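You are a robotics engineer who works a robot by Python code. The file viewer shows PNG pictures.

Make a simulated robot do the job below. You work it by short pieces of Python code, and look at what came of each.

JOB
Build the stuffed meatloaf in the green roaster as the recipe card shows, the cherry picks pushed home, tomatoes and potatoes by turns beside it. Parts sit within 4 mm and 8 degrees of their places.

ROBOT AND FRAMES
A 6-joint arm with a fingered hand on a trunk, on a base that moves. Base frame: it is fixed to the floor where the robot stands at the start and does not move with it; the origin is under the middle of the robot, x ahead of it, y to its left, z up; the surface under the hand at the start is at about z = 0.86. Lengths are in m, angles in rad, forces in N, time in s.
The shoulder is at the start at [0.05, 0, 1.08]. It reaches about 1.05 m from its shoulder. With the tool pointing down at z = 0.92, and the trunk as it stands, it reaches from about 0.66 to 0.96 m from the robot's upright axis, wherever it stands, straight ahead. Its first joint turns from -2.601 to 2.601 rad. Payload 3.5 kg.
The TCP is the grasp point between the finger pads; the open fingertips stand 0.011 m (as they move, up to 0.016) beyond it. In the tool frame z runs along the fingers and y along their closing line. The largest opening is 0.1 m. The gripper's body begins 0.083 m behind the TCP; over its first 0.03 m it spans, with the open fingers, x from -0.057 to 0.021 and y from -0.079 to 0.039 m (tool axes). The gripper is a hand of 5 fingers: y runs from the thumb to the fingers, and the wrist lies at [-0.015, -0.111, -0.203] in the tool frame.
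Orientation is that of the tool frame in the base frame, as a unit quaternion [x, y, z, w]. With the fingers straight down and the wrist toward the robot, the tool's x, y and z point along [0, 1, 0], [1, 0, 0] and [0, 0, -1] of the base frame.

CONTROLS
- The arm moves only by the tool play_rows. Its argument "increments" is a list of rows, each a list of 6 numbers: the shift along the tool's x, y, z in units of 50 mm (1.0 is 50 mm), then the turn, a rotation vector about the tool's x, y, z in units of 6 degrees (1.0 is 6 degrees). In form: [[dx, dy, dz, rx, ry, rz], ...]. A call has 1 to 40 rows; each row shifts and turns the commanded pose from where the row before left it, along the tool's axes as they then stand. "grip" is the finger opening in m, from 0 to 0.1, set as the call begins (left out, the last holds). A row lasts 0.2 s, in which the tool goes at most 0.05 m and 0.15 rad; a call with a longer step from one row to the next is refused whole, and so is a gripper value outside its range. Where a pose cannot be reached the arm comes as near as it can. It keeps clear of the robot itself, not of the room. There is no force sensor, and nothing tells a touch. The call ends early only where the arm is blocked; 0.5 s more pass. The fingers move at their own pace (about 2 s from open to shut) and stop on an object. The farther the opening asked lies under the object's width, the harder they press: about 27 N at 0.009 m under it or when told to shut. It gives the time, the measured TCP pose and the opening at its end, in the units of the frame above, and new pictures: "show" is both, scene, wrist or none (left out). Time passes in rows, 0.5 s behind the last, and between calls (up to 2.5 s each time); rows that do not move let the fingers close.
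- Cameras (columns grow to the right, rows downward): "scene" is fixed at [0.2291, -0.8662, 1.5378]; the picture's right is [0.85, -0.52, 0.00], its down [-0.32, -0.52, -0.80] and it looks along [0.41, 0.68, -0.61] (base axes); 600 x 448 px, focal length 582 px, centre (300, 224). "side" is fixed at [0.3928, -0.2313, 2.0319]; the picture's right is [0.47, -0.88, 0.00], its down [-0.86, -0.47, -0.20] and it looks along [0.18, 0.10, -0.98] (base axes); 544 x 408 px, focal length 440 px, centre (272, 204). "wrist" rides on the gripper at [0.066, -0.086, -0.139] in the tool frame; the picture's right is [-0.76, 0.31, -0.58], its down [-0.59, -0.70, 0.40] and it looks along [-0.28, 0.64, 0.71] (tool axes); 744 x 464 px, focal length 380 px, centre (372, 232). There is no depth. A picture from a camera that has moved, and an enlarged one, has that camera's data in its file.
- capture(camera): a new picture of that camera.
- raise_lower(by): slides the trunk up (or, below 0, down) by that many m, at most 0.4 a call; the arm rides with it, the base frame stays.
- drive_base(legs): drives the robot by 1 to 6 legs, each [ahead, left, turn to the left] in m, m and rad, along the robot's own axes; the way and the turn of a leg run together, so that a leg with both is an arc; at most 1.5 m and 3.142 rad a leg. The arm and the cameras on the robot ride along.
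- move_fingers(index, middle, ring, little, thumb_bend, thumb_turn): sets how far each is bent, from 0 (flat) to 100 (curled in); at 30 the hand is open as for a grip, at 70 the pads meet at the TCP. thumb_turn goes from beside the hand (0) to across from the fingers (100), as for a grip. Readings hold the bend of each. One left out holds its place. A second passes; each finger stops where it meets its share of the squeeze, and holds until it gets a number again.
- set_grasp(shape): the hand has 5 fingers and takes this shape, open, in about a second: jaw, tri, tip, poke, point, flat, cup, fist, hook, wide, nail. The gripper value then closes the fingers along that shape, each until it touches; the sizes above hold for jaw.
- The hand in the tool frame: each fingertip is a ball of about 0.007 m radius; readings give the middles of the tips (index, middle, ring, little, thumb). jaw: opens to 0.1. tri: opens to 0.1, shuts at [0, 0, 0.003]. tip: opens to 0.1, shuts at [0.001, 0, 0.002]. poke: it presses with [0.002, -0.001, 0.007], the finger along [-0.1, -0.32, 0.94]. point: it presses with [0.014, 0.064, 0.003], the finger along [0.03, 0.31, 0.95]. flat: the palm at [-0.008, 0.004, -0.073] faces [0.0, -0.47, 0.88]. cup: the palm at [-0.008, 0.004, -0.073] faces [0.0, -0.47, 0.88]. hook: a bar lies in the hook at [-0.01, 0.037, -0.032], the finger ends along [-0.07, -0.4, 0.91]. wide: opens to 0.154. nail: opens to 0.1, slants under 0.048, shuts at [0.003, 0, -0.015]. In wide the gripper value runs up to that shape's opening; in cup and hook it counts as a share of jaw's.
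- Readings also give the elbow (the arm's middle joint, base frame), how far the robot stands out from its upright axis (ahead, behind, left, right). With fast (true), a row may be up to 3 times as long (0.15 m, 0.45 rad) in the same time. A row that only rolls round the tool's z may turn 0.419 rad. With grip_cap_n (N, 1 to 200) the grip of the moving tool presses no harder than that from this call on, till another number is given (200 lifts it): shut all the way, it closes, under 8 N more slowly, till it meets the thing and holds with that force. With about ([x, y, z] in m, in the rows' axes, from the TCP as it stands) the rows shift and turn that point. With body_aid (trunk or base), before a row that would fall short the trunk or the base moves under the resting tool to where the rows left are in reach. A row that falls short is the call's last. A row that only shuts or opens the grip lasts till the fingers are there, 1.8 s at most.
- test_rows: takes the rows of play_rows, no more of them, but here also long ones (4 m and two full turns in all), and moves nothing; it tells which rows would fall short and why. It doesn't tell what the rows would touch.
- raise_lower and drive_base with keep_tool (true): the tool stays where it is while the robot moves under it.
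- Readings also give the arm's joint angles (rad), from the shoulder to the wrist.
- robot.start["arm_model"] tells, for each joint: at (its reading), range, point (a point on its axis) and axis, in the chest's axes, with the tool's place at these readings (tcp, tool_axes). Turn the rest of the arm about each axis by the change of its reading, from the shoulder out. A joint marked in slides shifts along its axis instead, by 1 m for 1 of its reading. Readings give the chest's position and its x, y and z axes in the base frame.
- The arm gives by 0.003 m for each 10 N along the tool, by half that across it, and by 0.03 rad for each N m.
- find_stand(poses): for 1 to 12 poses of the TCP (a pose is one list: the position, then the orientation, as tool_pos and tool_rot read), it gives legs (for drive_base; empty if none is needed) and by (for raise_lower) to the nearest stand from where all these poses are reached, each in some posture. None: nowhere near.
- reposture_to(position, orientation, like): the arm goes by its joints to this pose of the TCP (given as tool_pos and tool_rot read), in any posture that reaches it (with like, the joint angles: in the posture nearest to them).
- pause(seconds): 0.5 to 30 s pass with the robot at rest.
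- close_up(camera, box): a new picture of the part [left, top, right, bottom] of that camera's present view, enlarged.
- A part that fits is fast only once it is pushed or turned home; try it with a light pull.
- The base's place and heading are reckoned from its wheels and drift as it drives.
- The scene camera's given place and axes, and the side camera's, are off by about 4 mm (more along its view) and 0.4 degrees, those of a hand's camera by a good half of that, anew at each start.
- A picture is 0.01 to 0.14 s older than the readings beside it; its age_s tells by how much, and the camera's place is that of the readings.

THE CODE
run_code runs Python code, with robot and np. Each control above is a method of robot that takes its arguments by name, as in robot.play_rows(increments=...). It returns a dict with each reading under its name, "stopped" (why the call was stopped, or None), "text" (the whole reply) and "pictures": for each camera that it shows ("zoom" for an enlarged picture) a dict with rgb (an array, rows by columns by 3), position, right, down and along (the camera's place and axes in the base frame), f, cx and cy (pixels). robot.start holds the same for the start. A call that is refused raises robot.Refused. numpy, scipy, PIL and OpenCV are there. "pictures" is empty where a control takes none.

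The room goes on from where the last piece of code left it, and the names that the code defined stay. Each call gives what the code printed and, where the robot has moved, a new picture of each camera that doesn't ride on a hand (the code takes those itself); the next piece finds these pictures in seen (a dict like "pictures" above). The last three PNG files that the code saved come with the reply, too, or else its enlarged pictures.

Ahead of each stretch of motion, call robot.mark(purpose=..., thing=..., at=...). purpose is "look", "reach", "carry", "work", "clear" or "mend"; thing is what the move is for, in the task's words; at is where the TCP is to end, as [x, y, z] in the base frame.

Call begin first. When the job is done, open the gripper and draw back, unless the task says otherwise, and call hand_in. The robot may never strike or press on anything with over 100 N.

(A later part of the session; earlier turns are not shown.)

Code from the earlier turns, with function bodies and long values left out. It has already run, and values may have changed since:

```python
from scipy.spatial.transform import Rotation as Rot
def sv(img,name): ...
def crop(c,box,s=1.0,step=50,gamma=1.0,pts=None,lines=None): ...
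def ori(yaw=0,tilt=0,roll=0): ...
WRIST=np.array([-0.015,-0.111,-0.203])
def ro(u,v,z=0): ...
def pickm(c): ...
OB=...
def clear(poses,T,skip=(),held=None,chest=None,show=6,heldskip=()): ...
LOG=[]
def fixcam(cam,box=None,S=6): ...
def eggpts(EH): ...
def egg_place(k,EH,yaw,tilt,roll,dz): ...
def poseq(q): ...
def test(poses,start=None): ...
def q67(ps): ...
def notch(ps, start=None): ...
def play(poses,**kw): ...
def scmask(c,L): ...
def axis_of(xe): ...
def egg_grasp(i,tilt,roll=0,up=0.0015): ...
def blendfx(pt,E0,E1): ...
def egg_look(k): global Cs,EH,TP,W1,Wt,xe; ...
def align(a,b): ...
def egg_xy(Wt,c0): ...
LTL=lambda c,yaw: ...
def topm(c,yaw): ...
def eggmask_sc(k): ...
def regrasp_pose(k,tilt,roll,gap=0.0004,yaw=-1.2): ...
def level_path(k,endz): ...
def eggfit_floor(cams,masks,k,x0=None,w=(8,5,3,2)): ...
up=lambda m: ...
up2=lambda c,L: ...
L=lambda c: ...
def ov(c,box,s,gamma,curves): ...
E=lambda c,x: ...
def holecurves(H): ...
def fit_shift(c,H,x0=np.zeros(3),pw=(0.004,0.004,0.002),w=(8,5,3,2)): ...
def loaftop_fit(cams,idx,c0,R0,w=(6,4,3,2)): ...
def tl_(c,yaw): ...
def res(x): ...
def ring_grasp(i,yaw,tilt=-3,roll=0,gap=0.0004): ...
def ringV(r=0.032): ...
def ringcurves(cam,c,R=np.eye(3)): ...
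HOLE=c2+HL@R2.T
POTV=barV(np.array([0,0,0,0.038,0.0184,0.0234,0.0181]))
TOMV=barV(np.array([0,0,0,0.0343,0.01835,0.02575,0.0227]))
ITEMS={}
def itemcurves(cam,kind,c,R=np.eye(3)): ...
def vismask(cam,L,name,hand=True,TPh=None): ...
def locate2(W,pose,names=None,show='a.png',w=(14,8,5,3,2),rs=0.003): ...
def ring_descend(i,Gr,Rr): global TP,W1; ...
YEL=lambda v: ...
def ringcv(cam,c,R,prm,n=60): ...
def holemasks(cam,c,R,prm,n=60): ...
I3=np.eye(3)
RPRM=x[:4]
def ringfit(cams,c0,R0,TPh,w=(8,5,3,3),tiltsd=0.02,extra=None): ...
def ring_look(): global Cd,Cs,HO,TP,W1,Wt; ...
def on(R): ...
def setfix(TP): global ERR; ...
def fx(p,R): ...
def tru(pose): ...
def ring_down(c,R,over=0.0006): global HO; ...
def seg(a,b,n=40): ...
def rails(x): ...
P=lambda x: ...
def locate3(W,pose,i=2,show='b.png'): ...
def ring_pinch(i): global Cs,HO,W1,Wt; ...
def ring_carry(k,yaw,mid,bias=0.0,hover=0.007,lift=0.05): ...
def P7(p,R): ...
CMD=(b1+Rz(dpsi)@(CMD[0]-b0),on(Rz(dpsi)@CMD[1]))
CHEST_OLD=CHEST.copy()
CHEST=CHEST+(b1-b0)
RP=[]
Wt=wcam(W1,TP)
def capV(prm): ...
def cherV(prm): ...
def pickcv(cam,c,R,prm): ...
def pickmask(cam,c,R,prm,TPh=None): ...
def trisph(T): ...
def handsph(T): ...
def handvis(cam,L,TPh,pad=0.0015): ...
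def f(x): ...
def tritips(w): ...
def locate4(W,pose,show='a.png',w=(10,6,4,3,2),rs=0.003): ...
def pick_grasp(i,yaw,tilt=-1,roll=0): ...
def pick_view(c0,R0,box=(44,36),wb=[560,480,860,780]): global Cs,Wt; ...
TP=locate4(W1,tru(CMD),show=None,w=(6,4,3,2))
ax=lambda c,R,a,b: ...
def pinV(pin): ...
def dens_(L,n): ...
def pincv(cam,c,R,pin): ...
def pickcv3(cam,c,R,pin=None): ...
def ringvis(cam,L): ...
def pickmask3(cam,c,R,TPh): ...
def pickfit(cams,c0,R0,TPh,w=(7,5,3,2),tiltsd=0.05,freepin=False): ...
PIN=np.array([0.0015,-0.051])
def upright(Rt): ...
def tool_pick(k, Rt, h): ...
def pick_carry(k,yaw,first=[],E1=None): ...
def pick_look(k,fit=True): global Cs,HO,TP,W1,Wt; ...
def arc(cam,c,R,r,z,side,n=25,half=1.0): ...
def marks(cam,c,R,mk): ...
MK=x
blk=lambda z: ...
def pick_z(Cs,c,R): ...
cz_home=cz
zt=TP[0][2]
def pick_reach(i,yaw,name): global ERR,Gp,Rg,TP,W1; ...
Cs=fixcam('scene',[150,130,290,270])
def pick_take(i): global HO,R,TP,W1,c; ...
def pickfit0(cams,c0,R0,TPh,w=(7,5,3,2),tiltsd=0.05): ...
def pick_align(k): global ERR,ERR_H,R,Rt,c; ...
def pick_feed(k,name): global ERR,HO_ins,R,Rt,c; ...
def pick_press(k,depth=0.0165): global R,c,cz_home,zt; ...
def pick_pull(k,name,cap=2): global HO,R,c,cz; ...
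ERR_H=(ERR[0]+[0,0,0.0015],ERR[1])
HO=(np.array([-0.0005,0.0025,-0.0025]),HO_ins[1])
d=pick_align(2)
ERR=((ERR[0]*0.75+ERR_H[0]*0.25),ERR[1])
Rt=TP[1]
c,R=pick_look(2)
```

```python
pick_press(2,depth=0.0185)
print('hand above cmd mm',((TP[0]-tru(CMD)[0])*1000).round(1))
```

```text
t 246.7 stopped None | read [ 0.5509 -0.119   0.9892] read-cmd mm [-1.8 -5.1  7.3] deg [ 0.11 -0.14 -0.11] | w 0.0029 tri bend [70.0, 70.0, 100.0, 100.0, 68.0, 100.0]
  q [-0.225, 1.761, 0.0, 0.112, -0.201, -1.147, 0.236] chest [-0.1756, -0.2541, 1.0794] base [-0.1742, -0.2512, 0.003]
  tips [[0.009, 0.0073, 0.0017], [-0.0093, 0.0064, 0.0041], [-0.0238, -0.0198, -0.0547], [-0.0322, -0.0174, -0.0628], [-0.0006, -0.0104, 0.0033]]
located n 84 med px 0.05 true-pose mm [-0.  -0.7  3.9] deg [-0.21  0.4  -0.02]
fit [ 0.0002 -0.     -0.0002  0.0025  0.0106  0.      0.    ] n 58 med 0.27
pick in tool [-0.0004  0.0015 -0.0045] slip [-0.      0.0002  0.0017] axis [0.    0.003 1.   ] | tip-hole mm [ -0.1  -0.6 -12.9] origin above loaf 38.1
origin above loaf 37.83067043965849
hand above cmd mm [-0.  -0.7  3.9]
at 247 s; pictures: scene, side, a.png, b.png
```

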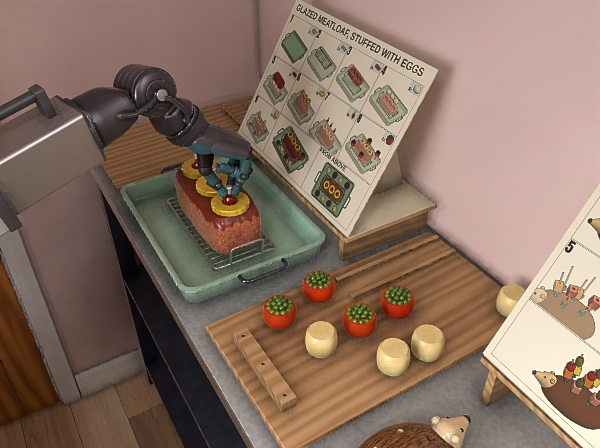

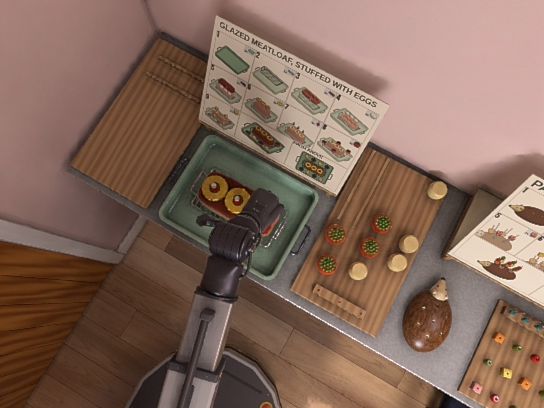

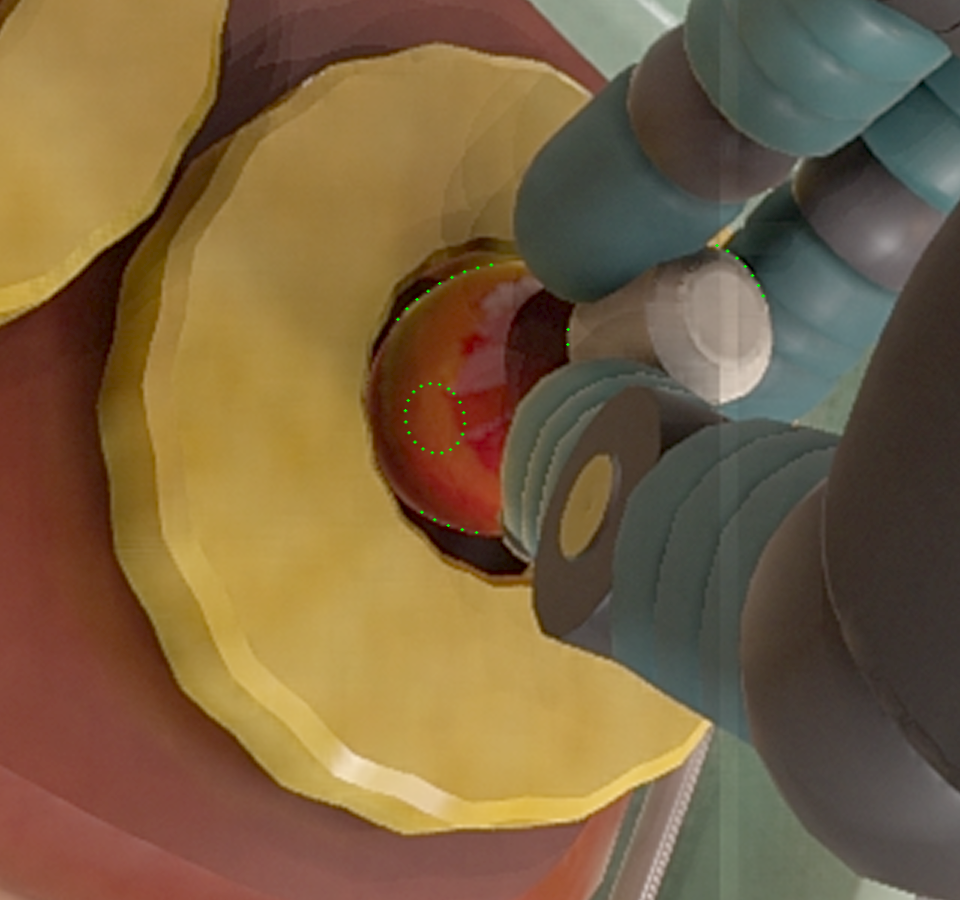

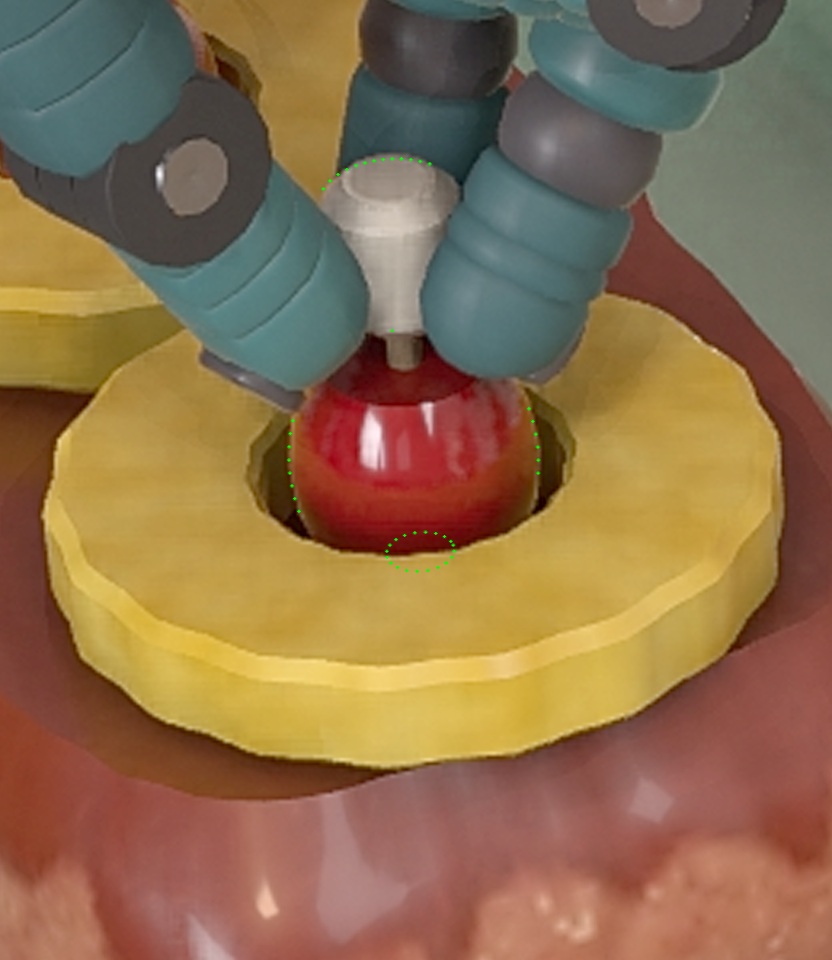

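```python
robot.mark(purpose='work',thing='right cherry pick: check with a light pull',at=[float(v) for v in TP[0]+[0,0,0.005]])
p0,R0c=CMD
play([(p0+[0,0,h],R0c) for h in(0.003,0.0045,0.006,0.0075,0.009)],grip=0.0,grip_cap_n=2)
HO=(HO[0]+TP[1].T@[0,0,-0.003],HO[1]); c,R=pick_look(2); cz=pick_z(Cs,c,R); print('hand rose',(TP[0][2]-zt)*1000,'pick origin above loaf',(cz[2]-HOLE[2][2])*1000)
print('hand above cmd mm',((TP[0]-tru(CMD)[0])*1000).round(1))
sv(crop(Cs,[140,90,440,390],3.2,step=0,gamma=0.7,pts=np.concatenate(marks(Cs,cz_home,R,MK))),'b.png')
```

```text
t 248.2 stopped None | read [ 0.5525 -0.1181  0.9929] read-cmd mm [-0.2 -4.2  2. ] deg [-0.05  0.02 -0.12] | w 0.0013 tri bend [69.0, 69.0, 97.0, 100.0, 68.0, 100.0]
  q [-0.225, 1.768, 0.0, 0.112, -0.201, -1.152, 0.234] chest [-0.1741, -0.2531, 1.0793] base [-0.1743, -0.2512, 0.003]
  tips [[0.0094, 0.0078, 0.002], [-0.0083, 0.0073, 0.0053], [-0.023, -0.0179, -0.0471], [-0.0321, -0.0167, -0.0549], [-0.0002, -0.0104, 0.0031]]
located n 83 med px 0.04 true-pose mm [ 0.6 -0.1 -1.9] deg [-0.27  0.43 -0.02]
fit [ 0.     -0.     -0.0001  0.0009  0.002   0.      0.    ] n 63 med 0.35
pick in tool [-0.      0.0015 -0.0025] slip [-0.      0.0003  0.0009] axis [-0.004  0.006  1.   ] | tip-hole mm [  0.7   0.2 -11.8] origin above loaf 39.2
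hand rose 3.1658494151368677 pick origin above loaf 39.002597161965966
hand above cmd mm [ 0.6 -0.1 -1.9]
at 248 s; pictures: scene, side, a.png, b.png
```

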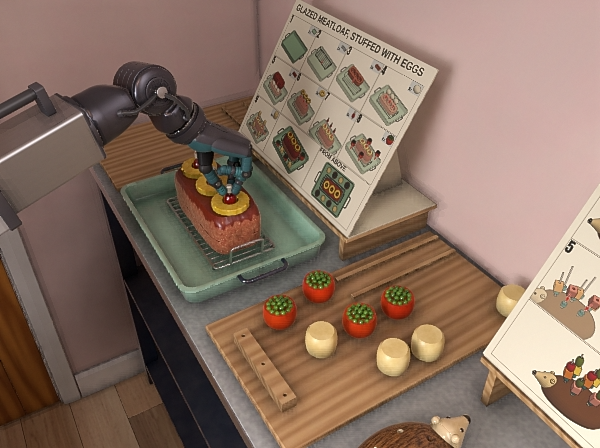

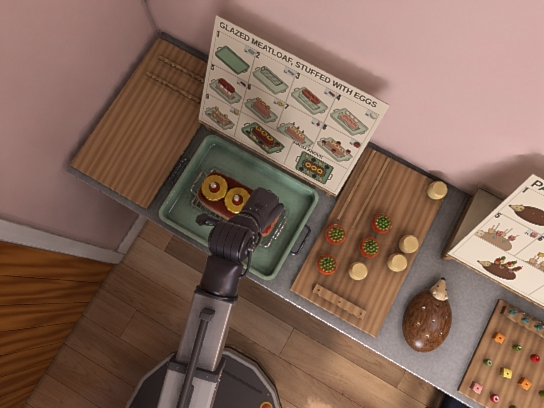

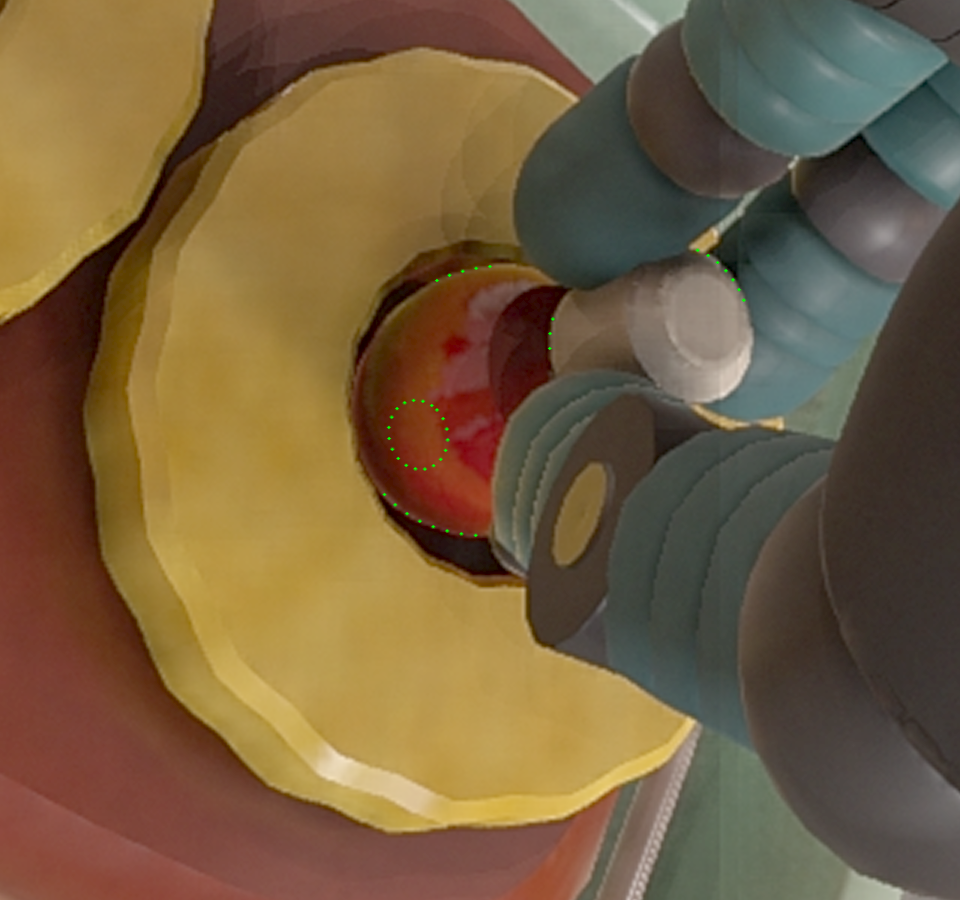

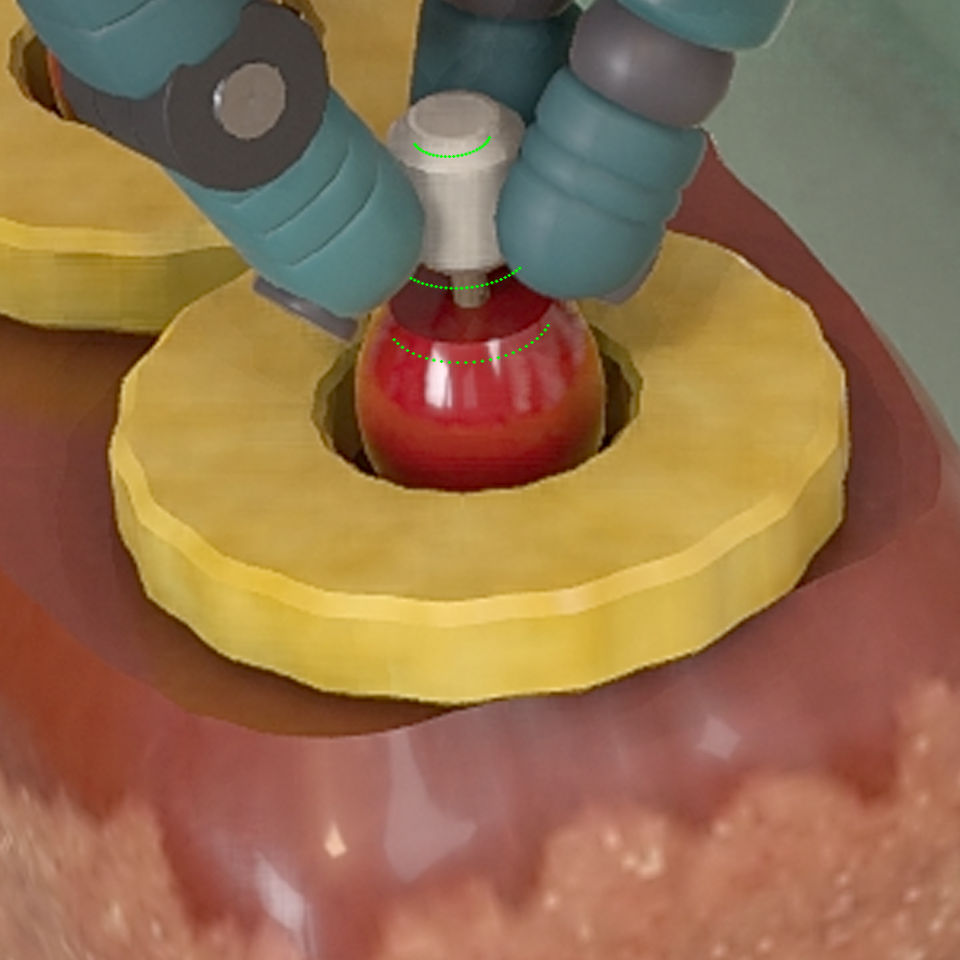

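```python
cr,Rr,cv=ringfit((Wt,Cs),RP[2]+[0,0,0.0006],I3,TP)
print('ring - rest mm',((cr-RP[2])*1000).round(2),Rr[:,2].round(3))
pts=np.concatenate(ringcv(Cs,RP[2],I3,RPRM))
sv(crop(Cs,[140,90,440,390],3.2,step=0,gamma=0.7,pts=pts),'b.png')
Cw=fixcam('scene',[160,150,280,270],S=6); sv(crop(Cw,[0,0,720,720],1.5,step=0,gamma=0.7),'a.png')
```

```text
fit [ 0.0002  0.0002  0.0004 -0.0013  0.0007] n 15 med 0.2
ring - rest mm [0.19 0.21 1.  ] [0.001 0.001 1.   ]
at 248 s; pictures: b.png, a.png
```

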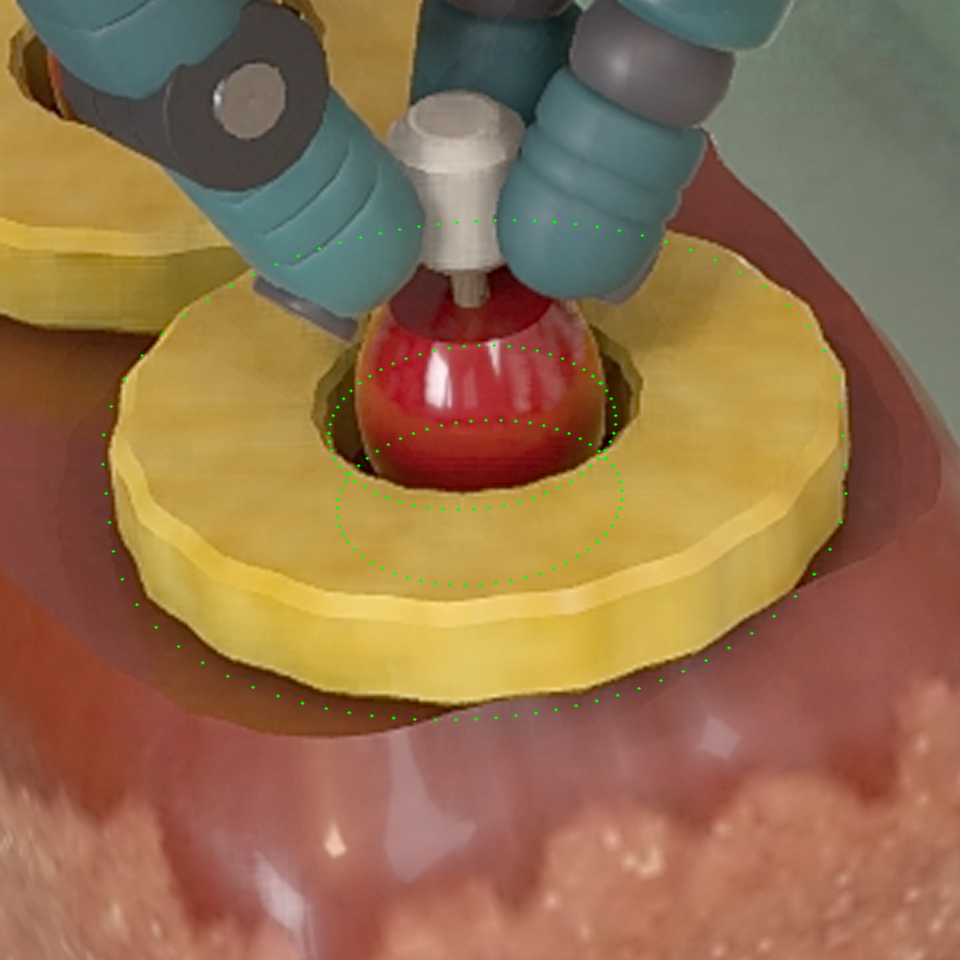

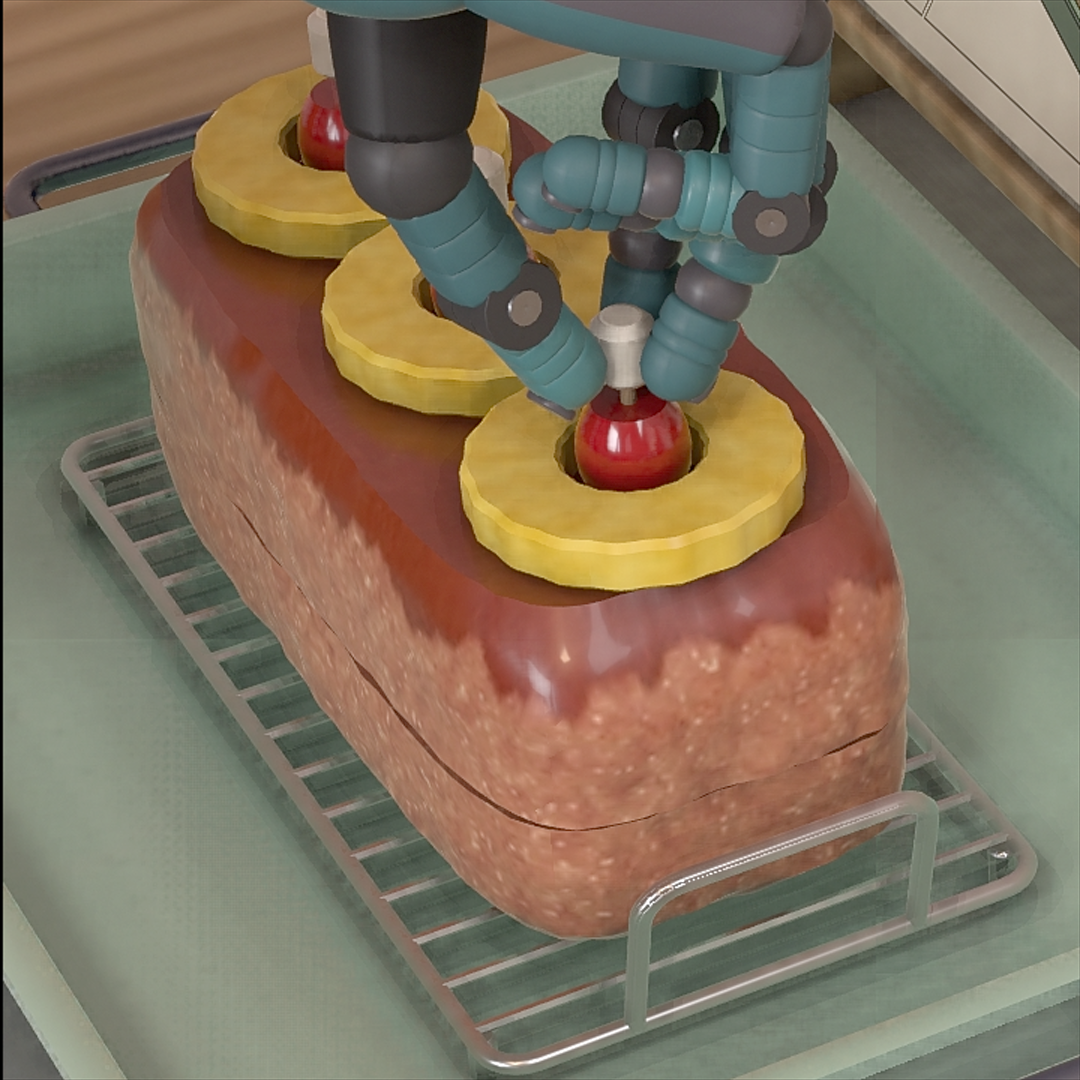

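```python
for L in LOG[-34:]:
    t,cm,p,R,q,ch=L
    print(t,cm[0].round(4),((p-cm[0])*1000).round(1),np.degrees(Rot.from_matrix(R@cm[1].T).as_rotvec()).round(2))
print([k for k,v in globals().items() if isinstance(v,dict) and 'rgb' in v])
print(list(OB), list(ITEMS))
```

```text
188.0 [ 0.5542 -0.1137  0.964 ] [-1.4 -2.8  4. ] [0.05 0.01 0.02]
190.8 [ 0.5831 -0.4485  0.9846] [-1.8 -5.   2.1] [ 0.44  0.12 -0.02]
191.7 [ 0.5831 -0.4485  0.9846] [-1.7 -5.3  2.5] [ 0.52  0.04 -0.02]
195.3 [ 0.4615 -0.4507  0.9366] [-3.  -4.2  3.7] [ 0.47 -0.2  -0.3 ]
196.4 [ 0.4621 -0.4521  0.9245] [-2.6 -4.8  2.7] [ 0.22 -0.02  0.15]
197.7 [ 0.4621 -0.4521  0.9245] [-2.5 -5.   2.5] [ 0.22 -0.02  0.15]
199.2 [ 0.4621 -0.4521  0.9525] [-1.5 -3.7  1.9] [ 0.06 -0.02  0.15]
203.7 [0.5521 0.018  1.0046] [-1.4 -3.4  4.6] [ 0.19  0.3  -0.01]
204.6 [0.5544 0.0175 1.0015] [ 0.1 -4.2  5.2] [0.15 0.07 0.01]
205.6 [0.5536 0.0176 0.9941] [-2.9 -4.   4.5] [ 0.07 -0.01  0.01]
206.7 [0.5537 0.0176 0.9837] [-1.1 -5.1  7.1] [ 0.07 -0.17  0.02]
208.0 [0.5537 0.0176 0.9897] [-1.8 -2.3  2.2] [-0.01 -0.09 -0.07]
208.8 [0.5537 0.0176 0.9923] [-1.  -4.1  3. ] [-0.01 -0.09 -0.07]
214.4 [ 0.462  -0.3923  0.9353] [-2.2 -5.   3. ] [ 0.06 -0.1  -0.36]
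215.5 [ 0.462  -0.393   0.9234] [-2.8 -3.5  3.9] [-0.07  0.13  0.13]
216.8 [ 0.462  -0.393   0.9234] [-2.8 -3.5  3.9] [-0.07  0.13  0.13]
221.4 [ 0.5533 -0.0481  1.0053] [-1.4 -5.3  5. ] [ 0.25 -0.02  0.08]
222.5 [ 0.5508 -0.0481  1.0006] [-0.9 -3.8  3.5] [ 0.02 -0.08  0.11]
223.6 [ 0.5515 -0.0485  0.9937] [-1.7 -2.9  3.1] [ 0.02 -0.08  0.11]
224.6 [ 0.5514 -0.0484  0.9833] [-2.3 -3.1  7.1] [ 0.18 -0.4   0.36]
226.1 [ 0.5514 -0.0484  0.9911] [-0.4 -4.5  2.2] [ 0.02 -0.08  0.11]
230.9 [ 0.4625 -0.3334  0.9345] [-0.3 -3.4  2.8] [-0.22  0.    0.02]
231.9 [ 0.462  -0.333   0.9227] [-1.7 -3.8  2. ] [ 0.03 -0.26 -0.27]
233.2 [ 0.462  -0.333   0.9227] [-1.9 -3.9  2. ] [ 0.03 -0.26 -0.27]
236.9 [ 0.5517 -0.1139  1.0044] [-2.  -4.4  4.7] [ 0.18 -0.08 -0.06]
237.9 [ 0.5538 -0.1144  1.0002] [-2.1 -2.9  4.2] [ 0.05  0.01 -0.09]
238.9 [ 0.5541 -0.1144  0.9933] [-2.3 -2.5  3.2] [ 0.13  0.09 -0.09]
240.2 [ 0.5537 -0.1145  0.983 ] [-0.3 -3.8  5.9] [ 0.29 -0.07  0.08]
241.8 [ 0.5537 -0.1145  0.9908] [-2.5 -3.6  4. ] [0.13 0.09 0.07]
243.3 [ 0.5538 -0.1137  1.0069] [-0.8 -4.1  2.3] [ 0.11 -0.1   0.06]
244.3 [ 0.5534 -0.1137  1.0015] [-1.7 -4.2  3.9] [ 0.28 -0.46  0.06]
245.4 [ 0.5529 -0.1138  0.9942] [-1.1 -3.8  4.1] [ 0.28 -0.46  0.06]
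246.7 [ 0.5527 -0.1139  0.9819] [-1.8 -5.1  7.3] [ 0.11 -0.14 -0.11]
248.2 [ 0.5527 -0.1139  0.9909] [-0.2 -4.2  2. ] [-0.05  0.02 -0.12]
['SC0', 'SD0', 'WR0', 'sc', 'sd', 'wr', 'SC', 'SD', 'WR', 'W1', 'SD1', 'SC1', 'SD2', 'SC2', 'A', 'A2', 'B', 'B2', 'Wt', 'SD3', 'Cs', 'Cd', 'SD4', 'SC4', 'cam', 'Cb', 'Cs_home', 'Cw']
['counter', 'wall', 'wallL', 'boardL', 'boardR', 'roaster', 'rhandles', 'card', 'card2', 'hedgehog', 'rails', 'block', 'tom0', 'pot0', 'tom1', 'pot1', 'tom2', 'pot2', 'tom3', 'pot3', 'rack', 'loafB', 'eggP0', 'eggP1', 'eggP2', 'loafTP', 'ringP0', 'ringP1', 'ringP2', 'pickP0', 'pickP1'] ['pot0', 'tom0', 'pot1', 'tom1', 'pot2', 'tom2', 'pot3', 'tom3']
at 248 s; pictures: none, as the robot has not moved
```

```python
print(WRIST, CHEST, CHEST_OLD, ITEMS)
for nm_,V in(('tom',TOMV),('pot',POTV)):
    rz=np.unique(np.c_[np.hypot(V[:,0],V[:,1]),V[:,2]].round(4),axis=0); print(nm_,rz[np.argsort(rz[:,1])].tolist())
```

```text
[-0.015 -0.111 -0.203] [-0.1731 -0.2507  1.0808] [-0.0591 -0.2504  1.0808] {'pot0': ('pot', array([ 0.55341, -0.40128,  0.8712 ])), 'tom0': ('tom', array([ 0.52981779, -0.32313537,  0.8712    ])), 'pot1': ('pot', array([ 0.62115, -0.48078,  0.8712 ])), 'tom1': ('tom', array([ 0.60992211, -0.30768447,  0.8712    ])), 'pot2': ('pot', array([ 0.67891, -0.48692,  0.8712 ])), 'tom2': ('tom', array([ 0.62185494, -0.40068536,  0.8712    ])), 'pot3': ('pot', array([ 0.8465, -0.4932,  0.8712])), 'tom3': ('tom', array([ 0.6939775 , -0.40131281,  0.8712    ]))}
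tom [[0.0183, 0.0], [0.0184, 0.0], [0.0194, 0.0014], [0.0203, 0.0029], [0.0212, 0.0043], [0.022, 0.0057], [0.0227, 0.0071], [0.0234, 0.0086], [0.0239, 0.01], [0.0244, 0.0114], [0.0249, 0.0129], [0.0252, 0.0143], [0.0255, 0.0157], [0.0258, 0.0172], [0.0257, 0.0172], [0.0259, 0.0186], [0.026, 0.02], [0.026, 0.0214], [0.0259, 0.0229], [0.0257, 0.0243], [0.0255, 0.0257], [0.0252, 0.0272], [0.0249, 0.0286], [0.0244, 0.03], [0.0239, 0.0314], [0.0234, 0.0329], [0.0227, 0.0343]]
pot [[0.0184, 0.0], [0.0192, 0.0016], [0.0199, 0.0032], [0.0206, 0.0048], [0.0212, 0.0063], [0.0217, 0.0079], [0.0222, 0.0095], [0.0226, 0.0111], [0.0229, 0.0127], [0.0231, 0.0142], [0.0233, 0.0158], [0.0234, 0.0174], [0.0234, 0.019], [0.0234, 0.0206], [0.0232, 0.0222], [0.023, 0.0238], [0.0228, 0.0253], [0.0224, 0.0269], [0.022, 0.0285], [0.0216, 0.0301], [0.021, 0.0317], [0.0204, 0.0332], [0.0197, 0.0348], [0.0189, 0.0364], [0.0181, 0.038]]
at 248 s; pictures: none, as the robot has not moved
```

```python
OB['pickP2']=pickm(HOLE[2]+[0,0,0.040])
def revm(c,V,top=None):
    r=np.hypot(V[:,0],V[:,1]); z=V[:,2]; zz=np.unique(z.round(5)); rr=np.array([r[np.abs(z-k)<1e-5+1e-9].max() if (np.abs(z-k)<1e-5+1e-9).any() else 0 for k in zz])
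    poly=np.r_[[[0,0]],np.c_[rr,zz],top if top is not None else [[0,zz[-1]]]]
    A=poly[:-1];B=poly[1:]; D=B-A; L2=(D**2).sum(1); c=np.array(c)
    def f(P):
        q=np.stack([np.hypot(P[...,0]-c[0],P[...,1]-c[1]),P[...,2]-c[2]],-1)[...,None,:]
        t=np.clip(((q-A)*D).sum(-1)/L2,0,1); d=np.linalg.norm(q-A-t[...,None]*D,axis=-1).min(-1)
        ins=(D[:,0]*(q[...,1]-A[:,1])-D[:,1]*(q[...,0]-A[:,0])>=-1e-9).all(-1)
        return np.where(ins,-d,d)
    return f
def vegm(kind,c): return revm(c,TOMV[::1],[[0.019,0.040],[0.010,0.0435],[0,0.0435]]) if kind=='tom' else revm(c,POTV)
for n,(k,c_) in ITEMS.items(): OB[n]=vegm(k,c_)
VS=[0.111,0.037,-0.037,-0.111]
PLACE={('F',i):ro(0.092,v) for i,v in enumerate(VS)}; PLACE.update({('N',i):ro(-0.092,v) for i,v in enumerate(VS)})
KIND={('F',0):'pot',('F',1):'tom',('F',2):'pot',('F',3):'tom',('N',0):'tom',('N',1):'pot',('N',2):'tom',('N',3):'pot'}
GZ={'tom':0.0205,'pot':0.0195}; GW={'tom':0.052,'pot':0.0468}
def gpose(kind,c,R,dz=0): return (np.array(c)+[0,0,GZ[kind]+dz]-R@[0,0,0.0035],R)
OB0=dict(OB); CH_now=CHEST.copy()
for key,k in KIND.items():
    if k=='tom': OB['P%s%d'%key]=vegm(k,PLACE[key])
for chn,ch in(('now',CH_now),('old',CHEST_OLD)):
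  CHEST=ch
  for key in PLACE:
    k=KIND[key]
    for yaw,tilt in ([(89,0),(89,-8)] if key[0]=='F' else [(-91,0),(-91,-10),(89,-20)]):
        P_=gpose(k,PLACE[key],ori(yaw,tilt,0)); q=q67([P_])[0]
        dist=np.linalg.norm(P_[0]+P_[1]@WRIST-ch-[0.0505,0,0])
        print(chn,key,k,yaw,tilt,'d %.3f'%dist,q[[3,4,5,6]].round(2),'notch',notch([P_],P_)[0],'|',clear([P_],tritips(GW[k]+0.006),skip=('P%s%d'%key,),show=4))
CHEST=CH_now; OB=dict(OB0)
```

```text
now ('F', 0) pot 89 0 d 0.811 [ 0.33  0.63 -1.42 -1.35] notch 0.105 | card -4.6 (lf@0); PF1 1.8 (th@0); roaster 9.6 (mf@0); counter 14.7 (mf@0)
now ('F', 0) pot 89 -8 d 0.784 [ 0.3   0.6  -1.3  -1.42] notch 0.218 | PF1 1.9 (th@0); pickP1 3.9 (cam@0); card 4.2 (lf@0); roaster 10.1 (mf@0)
now ('F', 1) tom 89 0 d 0.795 [ 0.31  0.64 -1.47 -1.42] notch 0.05 | card -3.8 (lf@0); roaster 12.0 (mf@0); counter 15.7 (mf@0); pickP2 17.3 (cam@0)
now ('F', 1) tom 89 -8 d 0.766 [ 0.29  0.62 -1.36 -1.5 ] notch 0.21 | pickP2 2.2 (cam@0); card 4.9 (lf@0); roaster 12.5 (th@0); loafTP 13.9 (ff@0)
now ('F', 2) pot 89 0 d 0.785 [ 0.3   0.64 -1.53 -1.5 ] notch 0.04 | card -4.6 (lf@0); PF3 1.8 (th@0); PF1 5.5 (mf@0); roaster 11.0 (mf@0)
now ('F', 2) pot 89 -8 d 0.756 [ 0.28  0.64 -1.42 -1.58] notch 0.202 | PF3 1.9 (th@0); card 4.2 (lf@0); PF1 5.4 (mf@0); roaster 11.5 (th@0)
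now ('F', 3) tom 89 0 d 0.782 [ 0.3   0.65 -1.59 -1.57] notch 0.027 | card -3.8 (lf@0); roaster 4.7 (th@0); counter 15.7 (mf@0); rack 18.6 (ff@0)
now ('F', 3) tom 89 -8 d 0.753 [ 0.27  0.65 -1.48 -1.66] notch 0.198 | roaster 4.5 (th@0); card 4.9 (lf@0); loafTP 13.8 (ff@0); counter 16.2 (th@0)
now ('N', 0) tom -91 0 d 0.717 [ 0.24 -0.54 -1.96  2.11] notch 0.043 | roaster 4.7 (th@0); counter 15.7 (mf@0); rack 18.6 (ff@0); loafTP 21.3 (ff@0)
now ('N', 0) tom -91 -10 d 0.746 [ 0.27 -0.48 -2.06  2.01] notch -0.064 | roaster 4.5 (th@0); loafTP 11.7 (ff@0); counter 16.2 (th@0); rack 18.0 (ff@0)
now ('N', 0) tom 89 -20 d 0.569 [ 0.09  0.54 -1.07 -1.44] notch 0.463 | roaster 8.5 (mf@0); loafTP 14.2 (lf@0); counter 16.1 (ff@0); rack 24.9 (th@0)
now ('N', 1) pot -91 0 d 0.674 [ 0.19 -0.57 -1.91  2.04] notch 0.089 | PN0 1.8 (th@0); PN2 5.5 (mf@0); roaster 11.0 (mf@0); counter 14.7 (mf@0)
now ('N', 1) pot -91 -10 d 0.705 [ 0.22 -0.52 -2.02  1.93] notch -0.023 | PN0 1.9 (th@0); PN2 5.4 (mf@0); loafTP 11.5 (ff@0); roaster 11.5 (th@0)
now ('N', 1) pot 89 -20 d 0.545 [ 0.07  0.6  -1.14 -1.56] notch 0.468 | PN2 1.9 (th@0); PN0 5.4 (mf@0); loafTP 8.0 (lf@0); roaster 9.9 (ff@0)
now ('N', 2) tom -91 0 d 0.637 [ 0.16 -0.59 -1.86  1.95] notch 0.141 | roaster 12.0 (mf@0); counter 15.7 (mf@0); pickP0 16.6 (cam@0); rack 18.6 (ff@0)
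now ('N', 2) tom -91 -10 d 0.669 [ 0.19 -0.55 -1.98  1.84] notch 0.024 | pickP0 -1.3 (cam@0); loafTP 11.8 (ff@0); roaster 12.5 (th@0); counter 16.2 (th@0)
now ('N', 2) tom 89 -20 d 0.531 [ 0.05  0.64 -1.22 -1.68] notch 0.472 | loafTP 8.4 (lf@0); roaster 10.3 (ff@0); counter 16.1 (ff@0); rack 18.1 (mf@0)
now ('N', 3) pot -91 0 d 0.607 [ 0.13 -0.62 -1.8   1.86] notch 0.204 | PN2 1.8 (th@0); roaster 9.6 (mf@0); counter 14.7 (mf@0); pickP1 17.9 (cam@0)
now ('N', 3) pot -91 -10 d 0.641 [ 0.16 -0.59 -1.92  1.74] notch 0.081 | pickP1 0.2 (cam@0); PN2 1.9 (th@0); roaster 10.1 (mf@0); loafTP 14.7 (th@0)
now ('N', 3) pot 89 -20 d 0.526 [ 0.05  0.68 -1.3  -1.8 ] notch 0.503 | PN2 5.4 (mf@0); roaster 5.7 (th@0); loafTP 8.1 (lf@0); counter 15.0 (ff@0)
old ('F', 0) pot 89 0 d 0.701 [ 0.22  0.62 -1.4  -1.32] notch 0.137 | card -4.6 (lf@0); PF1 1.8 (th@0); roaster 9.6 (mf@0); counter 14.7 (mf@0)
old ('F', 0) pot 89 -8 d 0.674 [ 0.19  0.59 -1.28 -1.38] notch 0.233 | PF1 1.9 (th@0); pickP1 3.9 (cam@0); card 4.2 (lf@0); roaster 10.1 (mf@0)
old ('F', 1) tom 89 0 d 0.682 [ 0.2   0.63 -1.46 -1.4 ] notch 0.05 | card -3.8 (lf@0); roaster 12.0 (mf@0); counter 15.7 (mf@0); pickP2 17.3 (cam@0)
old ('F', 1) tom 89 -8 d 0.654 [ 0.17  0.62 -1.34 -1.47] notch 0.21 | pickP2 2.2 (cam@0); card 4.9 (lf@0); roaster 12.5 (th@0); loafTP 13.9 (ff@0)
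old ('F', 2) pot 89 0 d 0.671 [ 0.19  0.64 -1.52 -1.49] notch 0.039 | card -4.6 (lf@0); PF3 1.8 (th@0); PF1 5.5 (mf@0); roaster 11.0 (mf@0)
old ('F', 2) pot 89 -8 d 0.642 [ 0.16  0.64 -1.41 -1.57] notch 0.201 | PF3 1.9 (th@0); card 4.2 (lf@0); PF1 5.4 (mf@0); roaster 11.5 (th@0)
old ('F', 3) tom 89 0 d 0.668 [ 0.19  0.65 -1.59 -1.58] notch 0.024 | card -3.8 (lf@0); roaster 4.7 (th@0); counter 15.7 (mf@0); rack 18.6 (ff@0)
old ('F', 3) tom 89 -8 d 0.639 [ 0.16  0.65 -1.48 -1.66] notch 0.195 | roaster 4.5 (th@0); card 4.9 (lf@0); loafTP 13.8 (ff@0); counter 16.2 (th@0)
old ('N', 0) tom -91 0 d 0.629 [ 0.15 -0.5  -2.01  2.22] notch -0.012 | roaster 4.7 (th@0); counter 15.7 (mf@0); rack 18.6 (ff@0); loafTP 21.3 (ff@0)
old ('N', 0) tom -91 -10 d 0.655 [ 0.18 -0.43 -2.11  2.11] notch -0.109 | roaster 4.5 (th@0); loafTP 11.7 (ff@0); counter 16.2 (th@0); rack 18.0 (ff@0)
old ('N', 0) tom 89 -20 d 0.464 [-0.02  0.5  -1.03 -1.35] notch 0.494 | roaster 8.5 (mf@0); loafTP 14.2 (lf@0); counter 16.1 (ff@0); rack 24.9 (th@0)
old ('N', 1) pot -91 0 d 0.580 [ 0.1  -0.54 -1.97  2.13] notch 0.034 | PN0 1.8 (th@0); PN2 5.5 (mf@0); roaster 11.0 (mf@0); counter 14.7 (mf@0)
old ('N', 1) pot -91 -10 d 0.608 [ 0.13 -0.48 -2.07  2.02] notch -0.069 | PN0 1.9 (th@0); PN2 5.4 (mf@0); loafTP 11.5 (ff@0); roaster 11.5 (th@0)
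old ('N', 1) pot 89 -20 d 0.435 [-0.04  0.57 -1.11 -1.5 ] notch 0.468 | PN2 1.9 (th@0); PN0 5.4 (mf@0); loafTP 8.0 (lf@0); roaster 9.9 (ff@0)
old ('N', 2) tom -91 0 d 0.537 [ 0.06 -0.57 -1.91  2.03] notch 0.088 | roaster 12.0 (mf@0); counter 15.7 (mf@0); pickP0 16.6 (cam@0); rack 18.6 (ff@0)
old ('N', 2) tom -91 -10 d 0.568 [ 0.09 -0.52 -2.02  1.92] notch -0.021 | pickP0 -1.3 (cam@0); loafTP 11.8 (ff@0); roaster 12.5 (th@0); counter 16.2 (th@0)
old ('N', 2) tom 89 -20 d 0.418 [-0.06  0.63 -1.2  -1.66] notch 0.469 | loafTP 8.4 (lf@0); roaster 10.3 (ff@0); counter 16.1 (ff@0); rack 18.1 (mf@0)
old ('N', 3) pot -91 0 d 0.501 [ 0.02 -0.6  -1.84  1.92] notch 0.158 | PN2 1.8 (th@0); roaster 9.6 (mf@0); counter 14.7 (mf@0); pickP1 17.9 (cam@0)
old ('N', 3) pot -91 -10 d 0.534 [ 0.05 -0.57 -1.96  1.8 ] notch 0.042 | pickP1 0.2 (cam@0); PN2 1.9 (th@0); roaster 10.1 (mf@0); loafTP 14.7 (th@0)
old ('N', 3) pot 89 -20 d 0.413 [-0.07  0.68 -1.31 -1.8 ] notch 0.504 | PN2 5.4 (mf@0); roaster 5.7 (th@0); loafTP 8.1 (lf@0); counter 15.0 (ff@0)
at 248 s; pictures: none, as the robot has not moved
```

```python
for j in robot.start['arm_model']['joints'] if isinstance(robot.start['arm_model'],dict) and 'joints' in robot.start['arm_model'] else []: print(j)
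def cl(poses,T,skip=(),held=None,heldskip=()):
    C,r,nm=handsph(T); out={}
    P=np.array([p+C@R.T for p,R in poses])
    for o,f in OB.items():
        if o in skip or o in('counter',): continue
        d=f(P.reshape(-1,3)).reshape(len(poses),-1)-r; out[o]=d.min()
    return out
for key,k in KIND.items():
    if k=='tom': OB['P%s%d'%key]=vegm(k,PLACE[key])
OBall=dict(OB); OB={o:f for o,f in OBall.items() if o in('roaster','rhandles','card','rack','loafB','loafTP') or o.startswith(('ringP','pickP','PF','PN'))}
BEST={}
for key in PLACE:
    k=KIND[key]; res=[]
    for yaw in range(75,126,5):
        for tilt in ((-4,-6,-8,-10,-12,-15) if key[0]=='F' else (-15,-20,-25,-30)):
            for roll in (-10,-5,0,5):
                R_=ori(yaw,tilt,roll); P_=gpose(k,PLACE[key],R_)
                dist=np.linalg.norm(P_[0]+P_[1]@WRIST-CHEST-[0.0505,0,0])
                if not 0.49<dist<0.80: continue
                o=cl([P_],tritips(GW[k]+0.006),skip=('P%s%d'%key,))
                sc_=min((v+0.003 if n[:2] in('PF','PN') else v) for n,v in o.items())
                res.append((sc_,yaw,tilt,roll,dist))
    res.sort(reverse=True)
    for r_ in res[:3]+[x for x in res if x[3]==0][:2]:
        P_=gpose(k,PLACE[key],ori(*r_[1:4])); q=q67([P_])[0]
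        print(key,k,r_[1:4],'d %.3f'%r_[4],q[[5,6]].round(2),'notch',notch([P_],P_)[0],'|',clear([P_],tritips(GW[k]+0.006),skip=('P%s%d'%key,),show=4))
OB=dict(OB0)
```

```text
('F', 0) pot (80, -12, 0) d 0.755 [-1.15 -1.3 ] notch 0.385 | PF1 4.5 (th@0); card 7.0 (lf@0); loafTP 7.2 (th@0); roaster 9.7 (ff@0)
('F', 0) pot (90, -15, 5) d 0.764 [-1.22 -1.44] notch 0.319 | PF1 4.9 (th@0); roaster 6.9 (mf@0); loafTP 9.1 (th@0); pickP1 9.4 (cam@0)
('F', 0) pot (90, -12, 5) d 0.775 [-1.26 -1.42] notch 0.258 | PF1 5.0 (th@0); roaster 6.8 (mf@0); card 7.5 (lf@0); pickP1 11.5 (cam@0)
('F', 0) pot (80, -12, 0) d 0.755 [-1.15 -1.3 ] notch 0.385 | PF1 4.5 (th@0); card 7.0 (lf@0); loafTP 7.2 (th@0); roaster 9.7 (ff@0)
('F', 0) pot (85, -10, 0) d 0.770 [-1.23 -1.37] notch 0.284 | PF1 2.7 (th@0); card 5.6 (lf@0); pickP1 5.8 (cam@0); roaster 10.5 (mf@0)
('F', 1) tom (90, -12, 5) d 0.756 [-1.31 -1.5 ] notch 0.261 | pickP2 7.7 (cam@0); card 8.2 (lf@0); loafTP 8.4 (ff@0); roaster 10.5 (ff@0)
('F', 1) tom (80, -12, 0) d 0.737 [-1.21 -1.39] notch 0.307 | loafTP 7.6 (th@0); card 7.8 (lf@0); pickP2 9.6 (cam@0); roaster 11.4 (mf@0)
('F', 1) tom (85, -15, 5) d 0.738 [-1.22 -1.44] notch 0.317 | loafTP 7.3 (th@0); roaster 10.1 (ff@0); card 10.1 (lf@0); ringP1 13.9 (th@0)
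('F', 1) tom (80, -12, 0) d 0.737 [-1.21 -1.39] notch 0.307 | loafTP 7.6 (th@0); card 7.8 (lf@0); pickP2 9.6 (cam@0); roaster 11.4 (mf@0)
('F', 1) tom (100, -8, 0) d 0.787 [-1.48 -1.66] notch 0.198 | pickP2 5.9 (cam@0); loafTP 6.6 (ff@0); card 7.7 (lf@0); rack 12.0 (ff@0)
('F', 2) pot (80, -12, 0) d 0.725 [-1.26 -1.48] notch 0.298 | PF3 4.5 (th@0); PF1 5.2 (ff@0); card 7.0 (lf@0); loafTP 7.1 (th@0)
('F', 2) pot (85, -15, 5) d 0.725 [-1.27 -1.53] notch 0.325 | PF1 3.7 (mf@0); PF3 5.8 (th@0); loafTP 6.8 (th@0); roaster 9.2 (ff@0)
('F', 2) pot (85, -12, 5) d 0.736 [-1.31 -1.51] notch 0.262 | PF1 3.8 (mf@0); PF3 5.7 (th@0); card 6.2 (lf@0); roaster 9.6 (ff@0)
('F', 2) pot (80, -12, 0) d 0.725 [-1.26 -1.48] notch 0.298 | PF3 4.5 (th@0); PF1 5.2 (ff@0); card 7.0 (lf@0); loafTP 7.1 (th@0)
('F', 2) pot (85, -12, 0) d 0.734 [-1.31 -1.56] notch 0.292 | PF3 2.8 (th@0); PF1 6.2 (mf@0); card 7.8 (lf@0); loafTP 9.8 (th@0)
('F', 3) tom (80, -15, 5) d 0.712 [-1.27 -1.54] notch 0.323 | roaster 9.0 (th@0); card 9.1 (lf@0); loafTP 11.3 (ff@0); ringP2 18.7 (palm@0)
('F', 3) tom (85, -15, 5) d 0.720 [-1.32 -1.62] notch 0.329 | loafTP 7.8 (ff@0); roaster 8.0 (th@0); card 10.1 (lf@0); ringP2 16.0 (palm@0)
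('F', 3) tom (90, -12, 5) d 0.739 [-1.41 -1.67] notch 0.272 | roaster 7.5 (th@0); card 8.2 (lf@0); loafTP 8.3 (ff@0); loafB 16.9 (ff@0)
('F', 3) tom (75, -15, 0) d 0.702 [-1.22 -1.52] notch 0.359 | roaster 7.0 (th@0); card 10.4 (lf@0); loafTP 13.5 (ff@0); ringP2 20.4 (palm@0)
('F', 3) tom (75, -12, 0) d 0.713 [-1.27 -1.49] notch 0.296 | roaster 6.9 (th@0); card 7.3 (lf@0); loafTP 17.4 (ff@0); ringP2 25.1 (palm@0)
('N', 0) tom (85, -25, -5) d 0.545 [-0.94 -1.5 ] notch 0.633 | roaster 9.6 (th@0); loafTP 17.6 (lf@0); rack 25.6 (th@0); loafB 31.6 (lf@0)
('N', 0) tom (90, -20, -5) d 0.568 [-1.08 -1.55] notch 0.518 | roaster 9.5 (th@0); loafTP 13.1 (lf@0); rack 22.7 (th@0); loafB 27.4 (lf@0)
('N', 0) tom (85, -20, -5) d 0.559 [-1.02 -1.46] notch 0.524 | roaster 9.5 (th@0); loafTP 12.5 (lf@0); rack 25.9 (th@0); loafB 27.0 (lf@0)
('N', 0) tom (85, -15, 0) d 0.579 [-1.11 -1.33] notch 0.419 | roaster 8.6 (ff@0); loafTP 8.8 (lf@0); loafB 23.0 (lf@0); rack 26.7 (lf@0)
('N', 0) tom (90, -20, 0) d 0.571 [-1.08 -1.46] notch 0.464 | roaster 8.4 (mf@0); loafTP 14.4 (lf@0); rack 24.3 (th@0); loafB 28.3 (lf@0)
('N', 1) pot (80, -25, 0) d 0.517 [-0.96 -1.42] notch 0.567 | PN0 4.5 (ff@0); PN2 5.8 (th@0); roaster 7.1 (th@0); loafTP 11.4 (lf@0)
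('N', 1) pot (85, -30, 0) d 0.508 [-0.92 -1.58] notch 0.697 | PN2 3.8 (th@0); PN0 5.5 (mf@0); roaster 6.7 (ff@0); rack 16.4 (mf@0)
('N', 1) pot (85, -25, 0) d 0.523 [-1.01 -1.53] notch 0.58 | PN2 3.5 (th@0); PN0 5.7 (mf@0); roaster 9.7 (th@0); loafTP 12.5 (lf@0)
('N', 1) pot (80, -25, 0) d 0.517 [-0.96 -1.42] notch 0.567 | PN0 4.5 (ff@0); PN2 5.8 (th@0); roaster 7.1 (th@0); loafTP 11.4 (lf@0)
('N', 1) pot (85, -30, 0) d 0.508 [-0.92 -1.58] notch 0.697 | PN2 3.8 (th@0); PN0 5.5 (mf@0); roaster 6.7 (ff@0); rack 16.4 (mf@0)
('N', 2) tom (85, -25, 0) d 0.507 [-1.09 -1.67] notch 0.591 | roaster 10.2 (th@0); loafTP 13.0 (lf@0); rack 16.2 (mf@0); loafB 25.1 (mf@0)
('N', 2) tom (85, -25, -5) d 0.508 [-1.11 -1.76] notch 0.646 | roaster 9.6 (th@0); loafTP 14.2 (lf@0); rack 18.7 (mf@0); loafB 26.4 (mf@0)
('N', 2) tom (90, -20, -5) d 0.535 [-1.25 -1.77] notch 0.517 | loafTP 9.5 (lf@0); roaster 9.5 (th@0); rack 20.8 (mf@0); loafB 26.5 (lf@0)
('N', 2) tom (85, -25, 0) d 0.507 [-1.09 -1.67] notch 0.591 | roaster 10.2 (th@0); loafTP 13.0 (lf@0); rack 16.2 (mf@0); loafB 25.1 (mf@0)
('N', 2) tom (90, -20, 0) d 0.533 [-1.23 -1.7 ] notch 0.472 | loafTP 8.7 (lf@0); roaster 9.7 (ff@0); rack 18.7 (mf@0); loafB 26.3 (lf@0)
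('N', 3) pot (80, -25, 0) d 0.493 [-1.11 -1.71] notch 0.598 | PN2 4.5 (ff@0); roaster 7.1 (th@0); loafTP 11.5 (lf@0); rack 13.4 (mf@0)
('N', 3) pot (85, -20, 0) d 0.519 [-1.26 -1.73] notch 0.476 | PN2 5.9 (mf@0); roaster 6.3 (th@0); loafTP 7.0 (lf@0); rack 15.5 (mf@0)
('N', 3) pot (85, -25, 0) d 0.502 [-1.18 -1.8 ] notch 0.629 | PN2 5.7 (mf@0); roaster 6.3 (th@0); loafTP 12.6 (lf@0); rack 16.0 (mf@0)
('N', 3) pot (80, -25, 0) d 0.493 [-1.11 -1.71] notch 0.598 | PN2 4.5 (ff@0); roaster 7.1 (th@0); loafTP 11.5 (lf@0); rack 13.4 (mf@0)
('N', 3) pot (85, -20, 0) d 0.519 [-1.26 -1.73] notch 0.476 | PN2 5.9 (mf@0); roaster 6.3 (th@0); loafTP 7.0 (lf@0); rack 15.5 (mf@0)
at 248 s; pictures: none, as the robot has not moved
```

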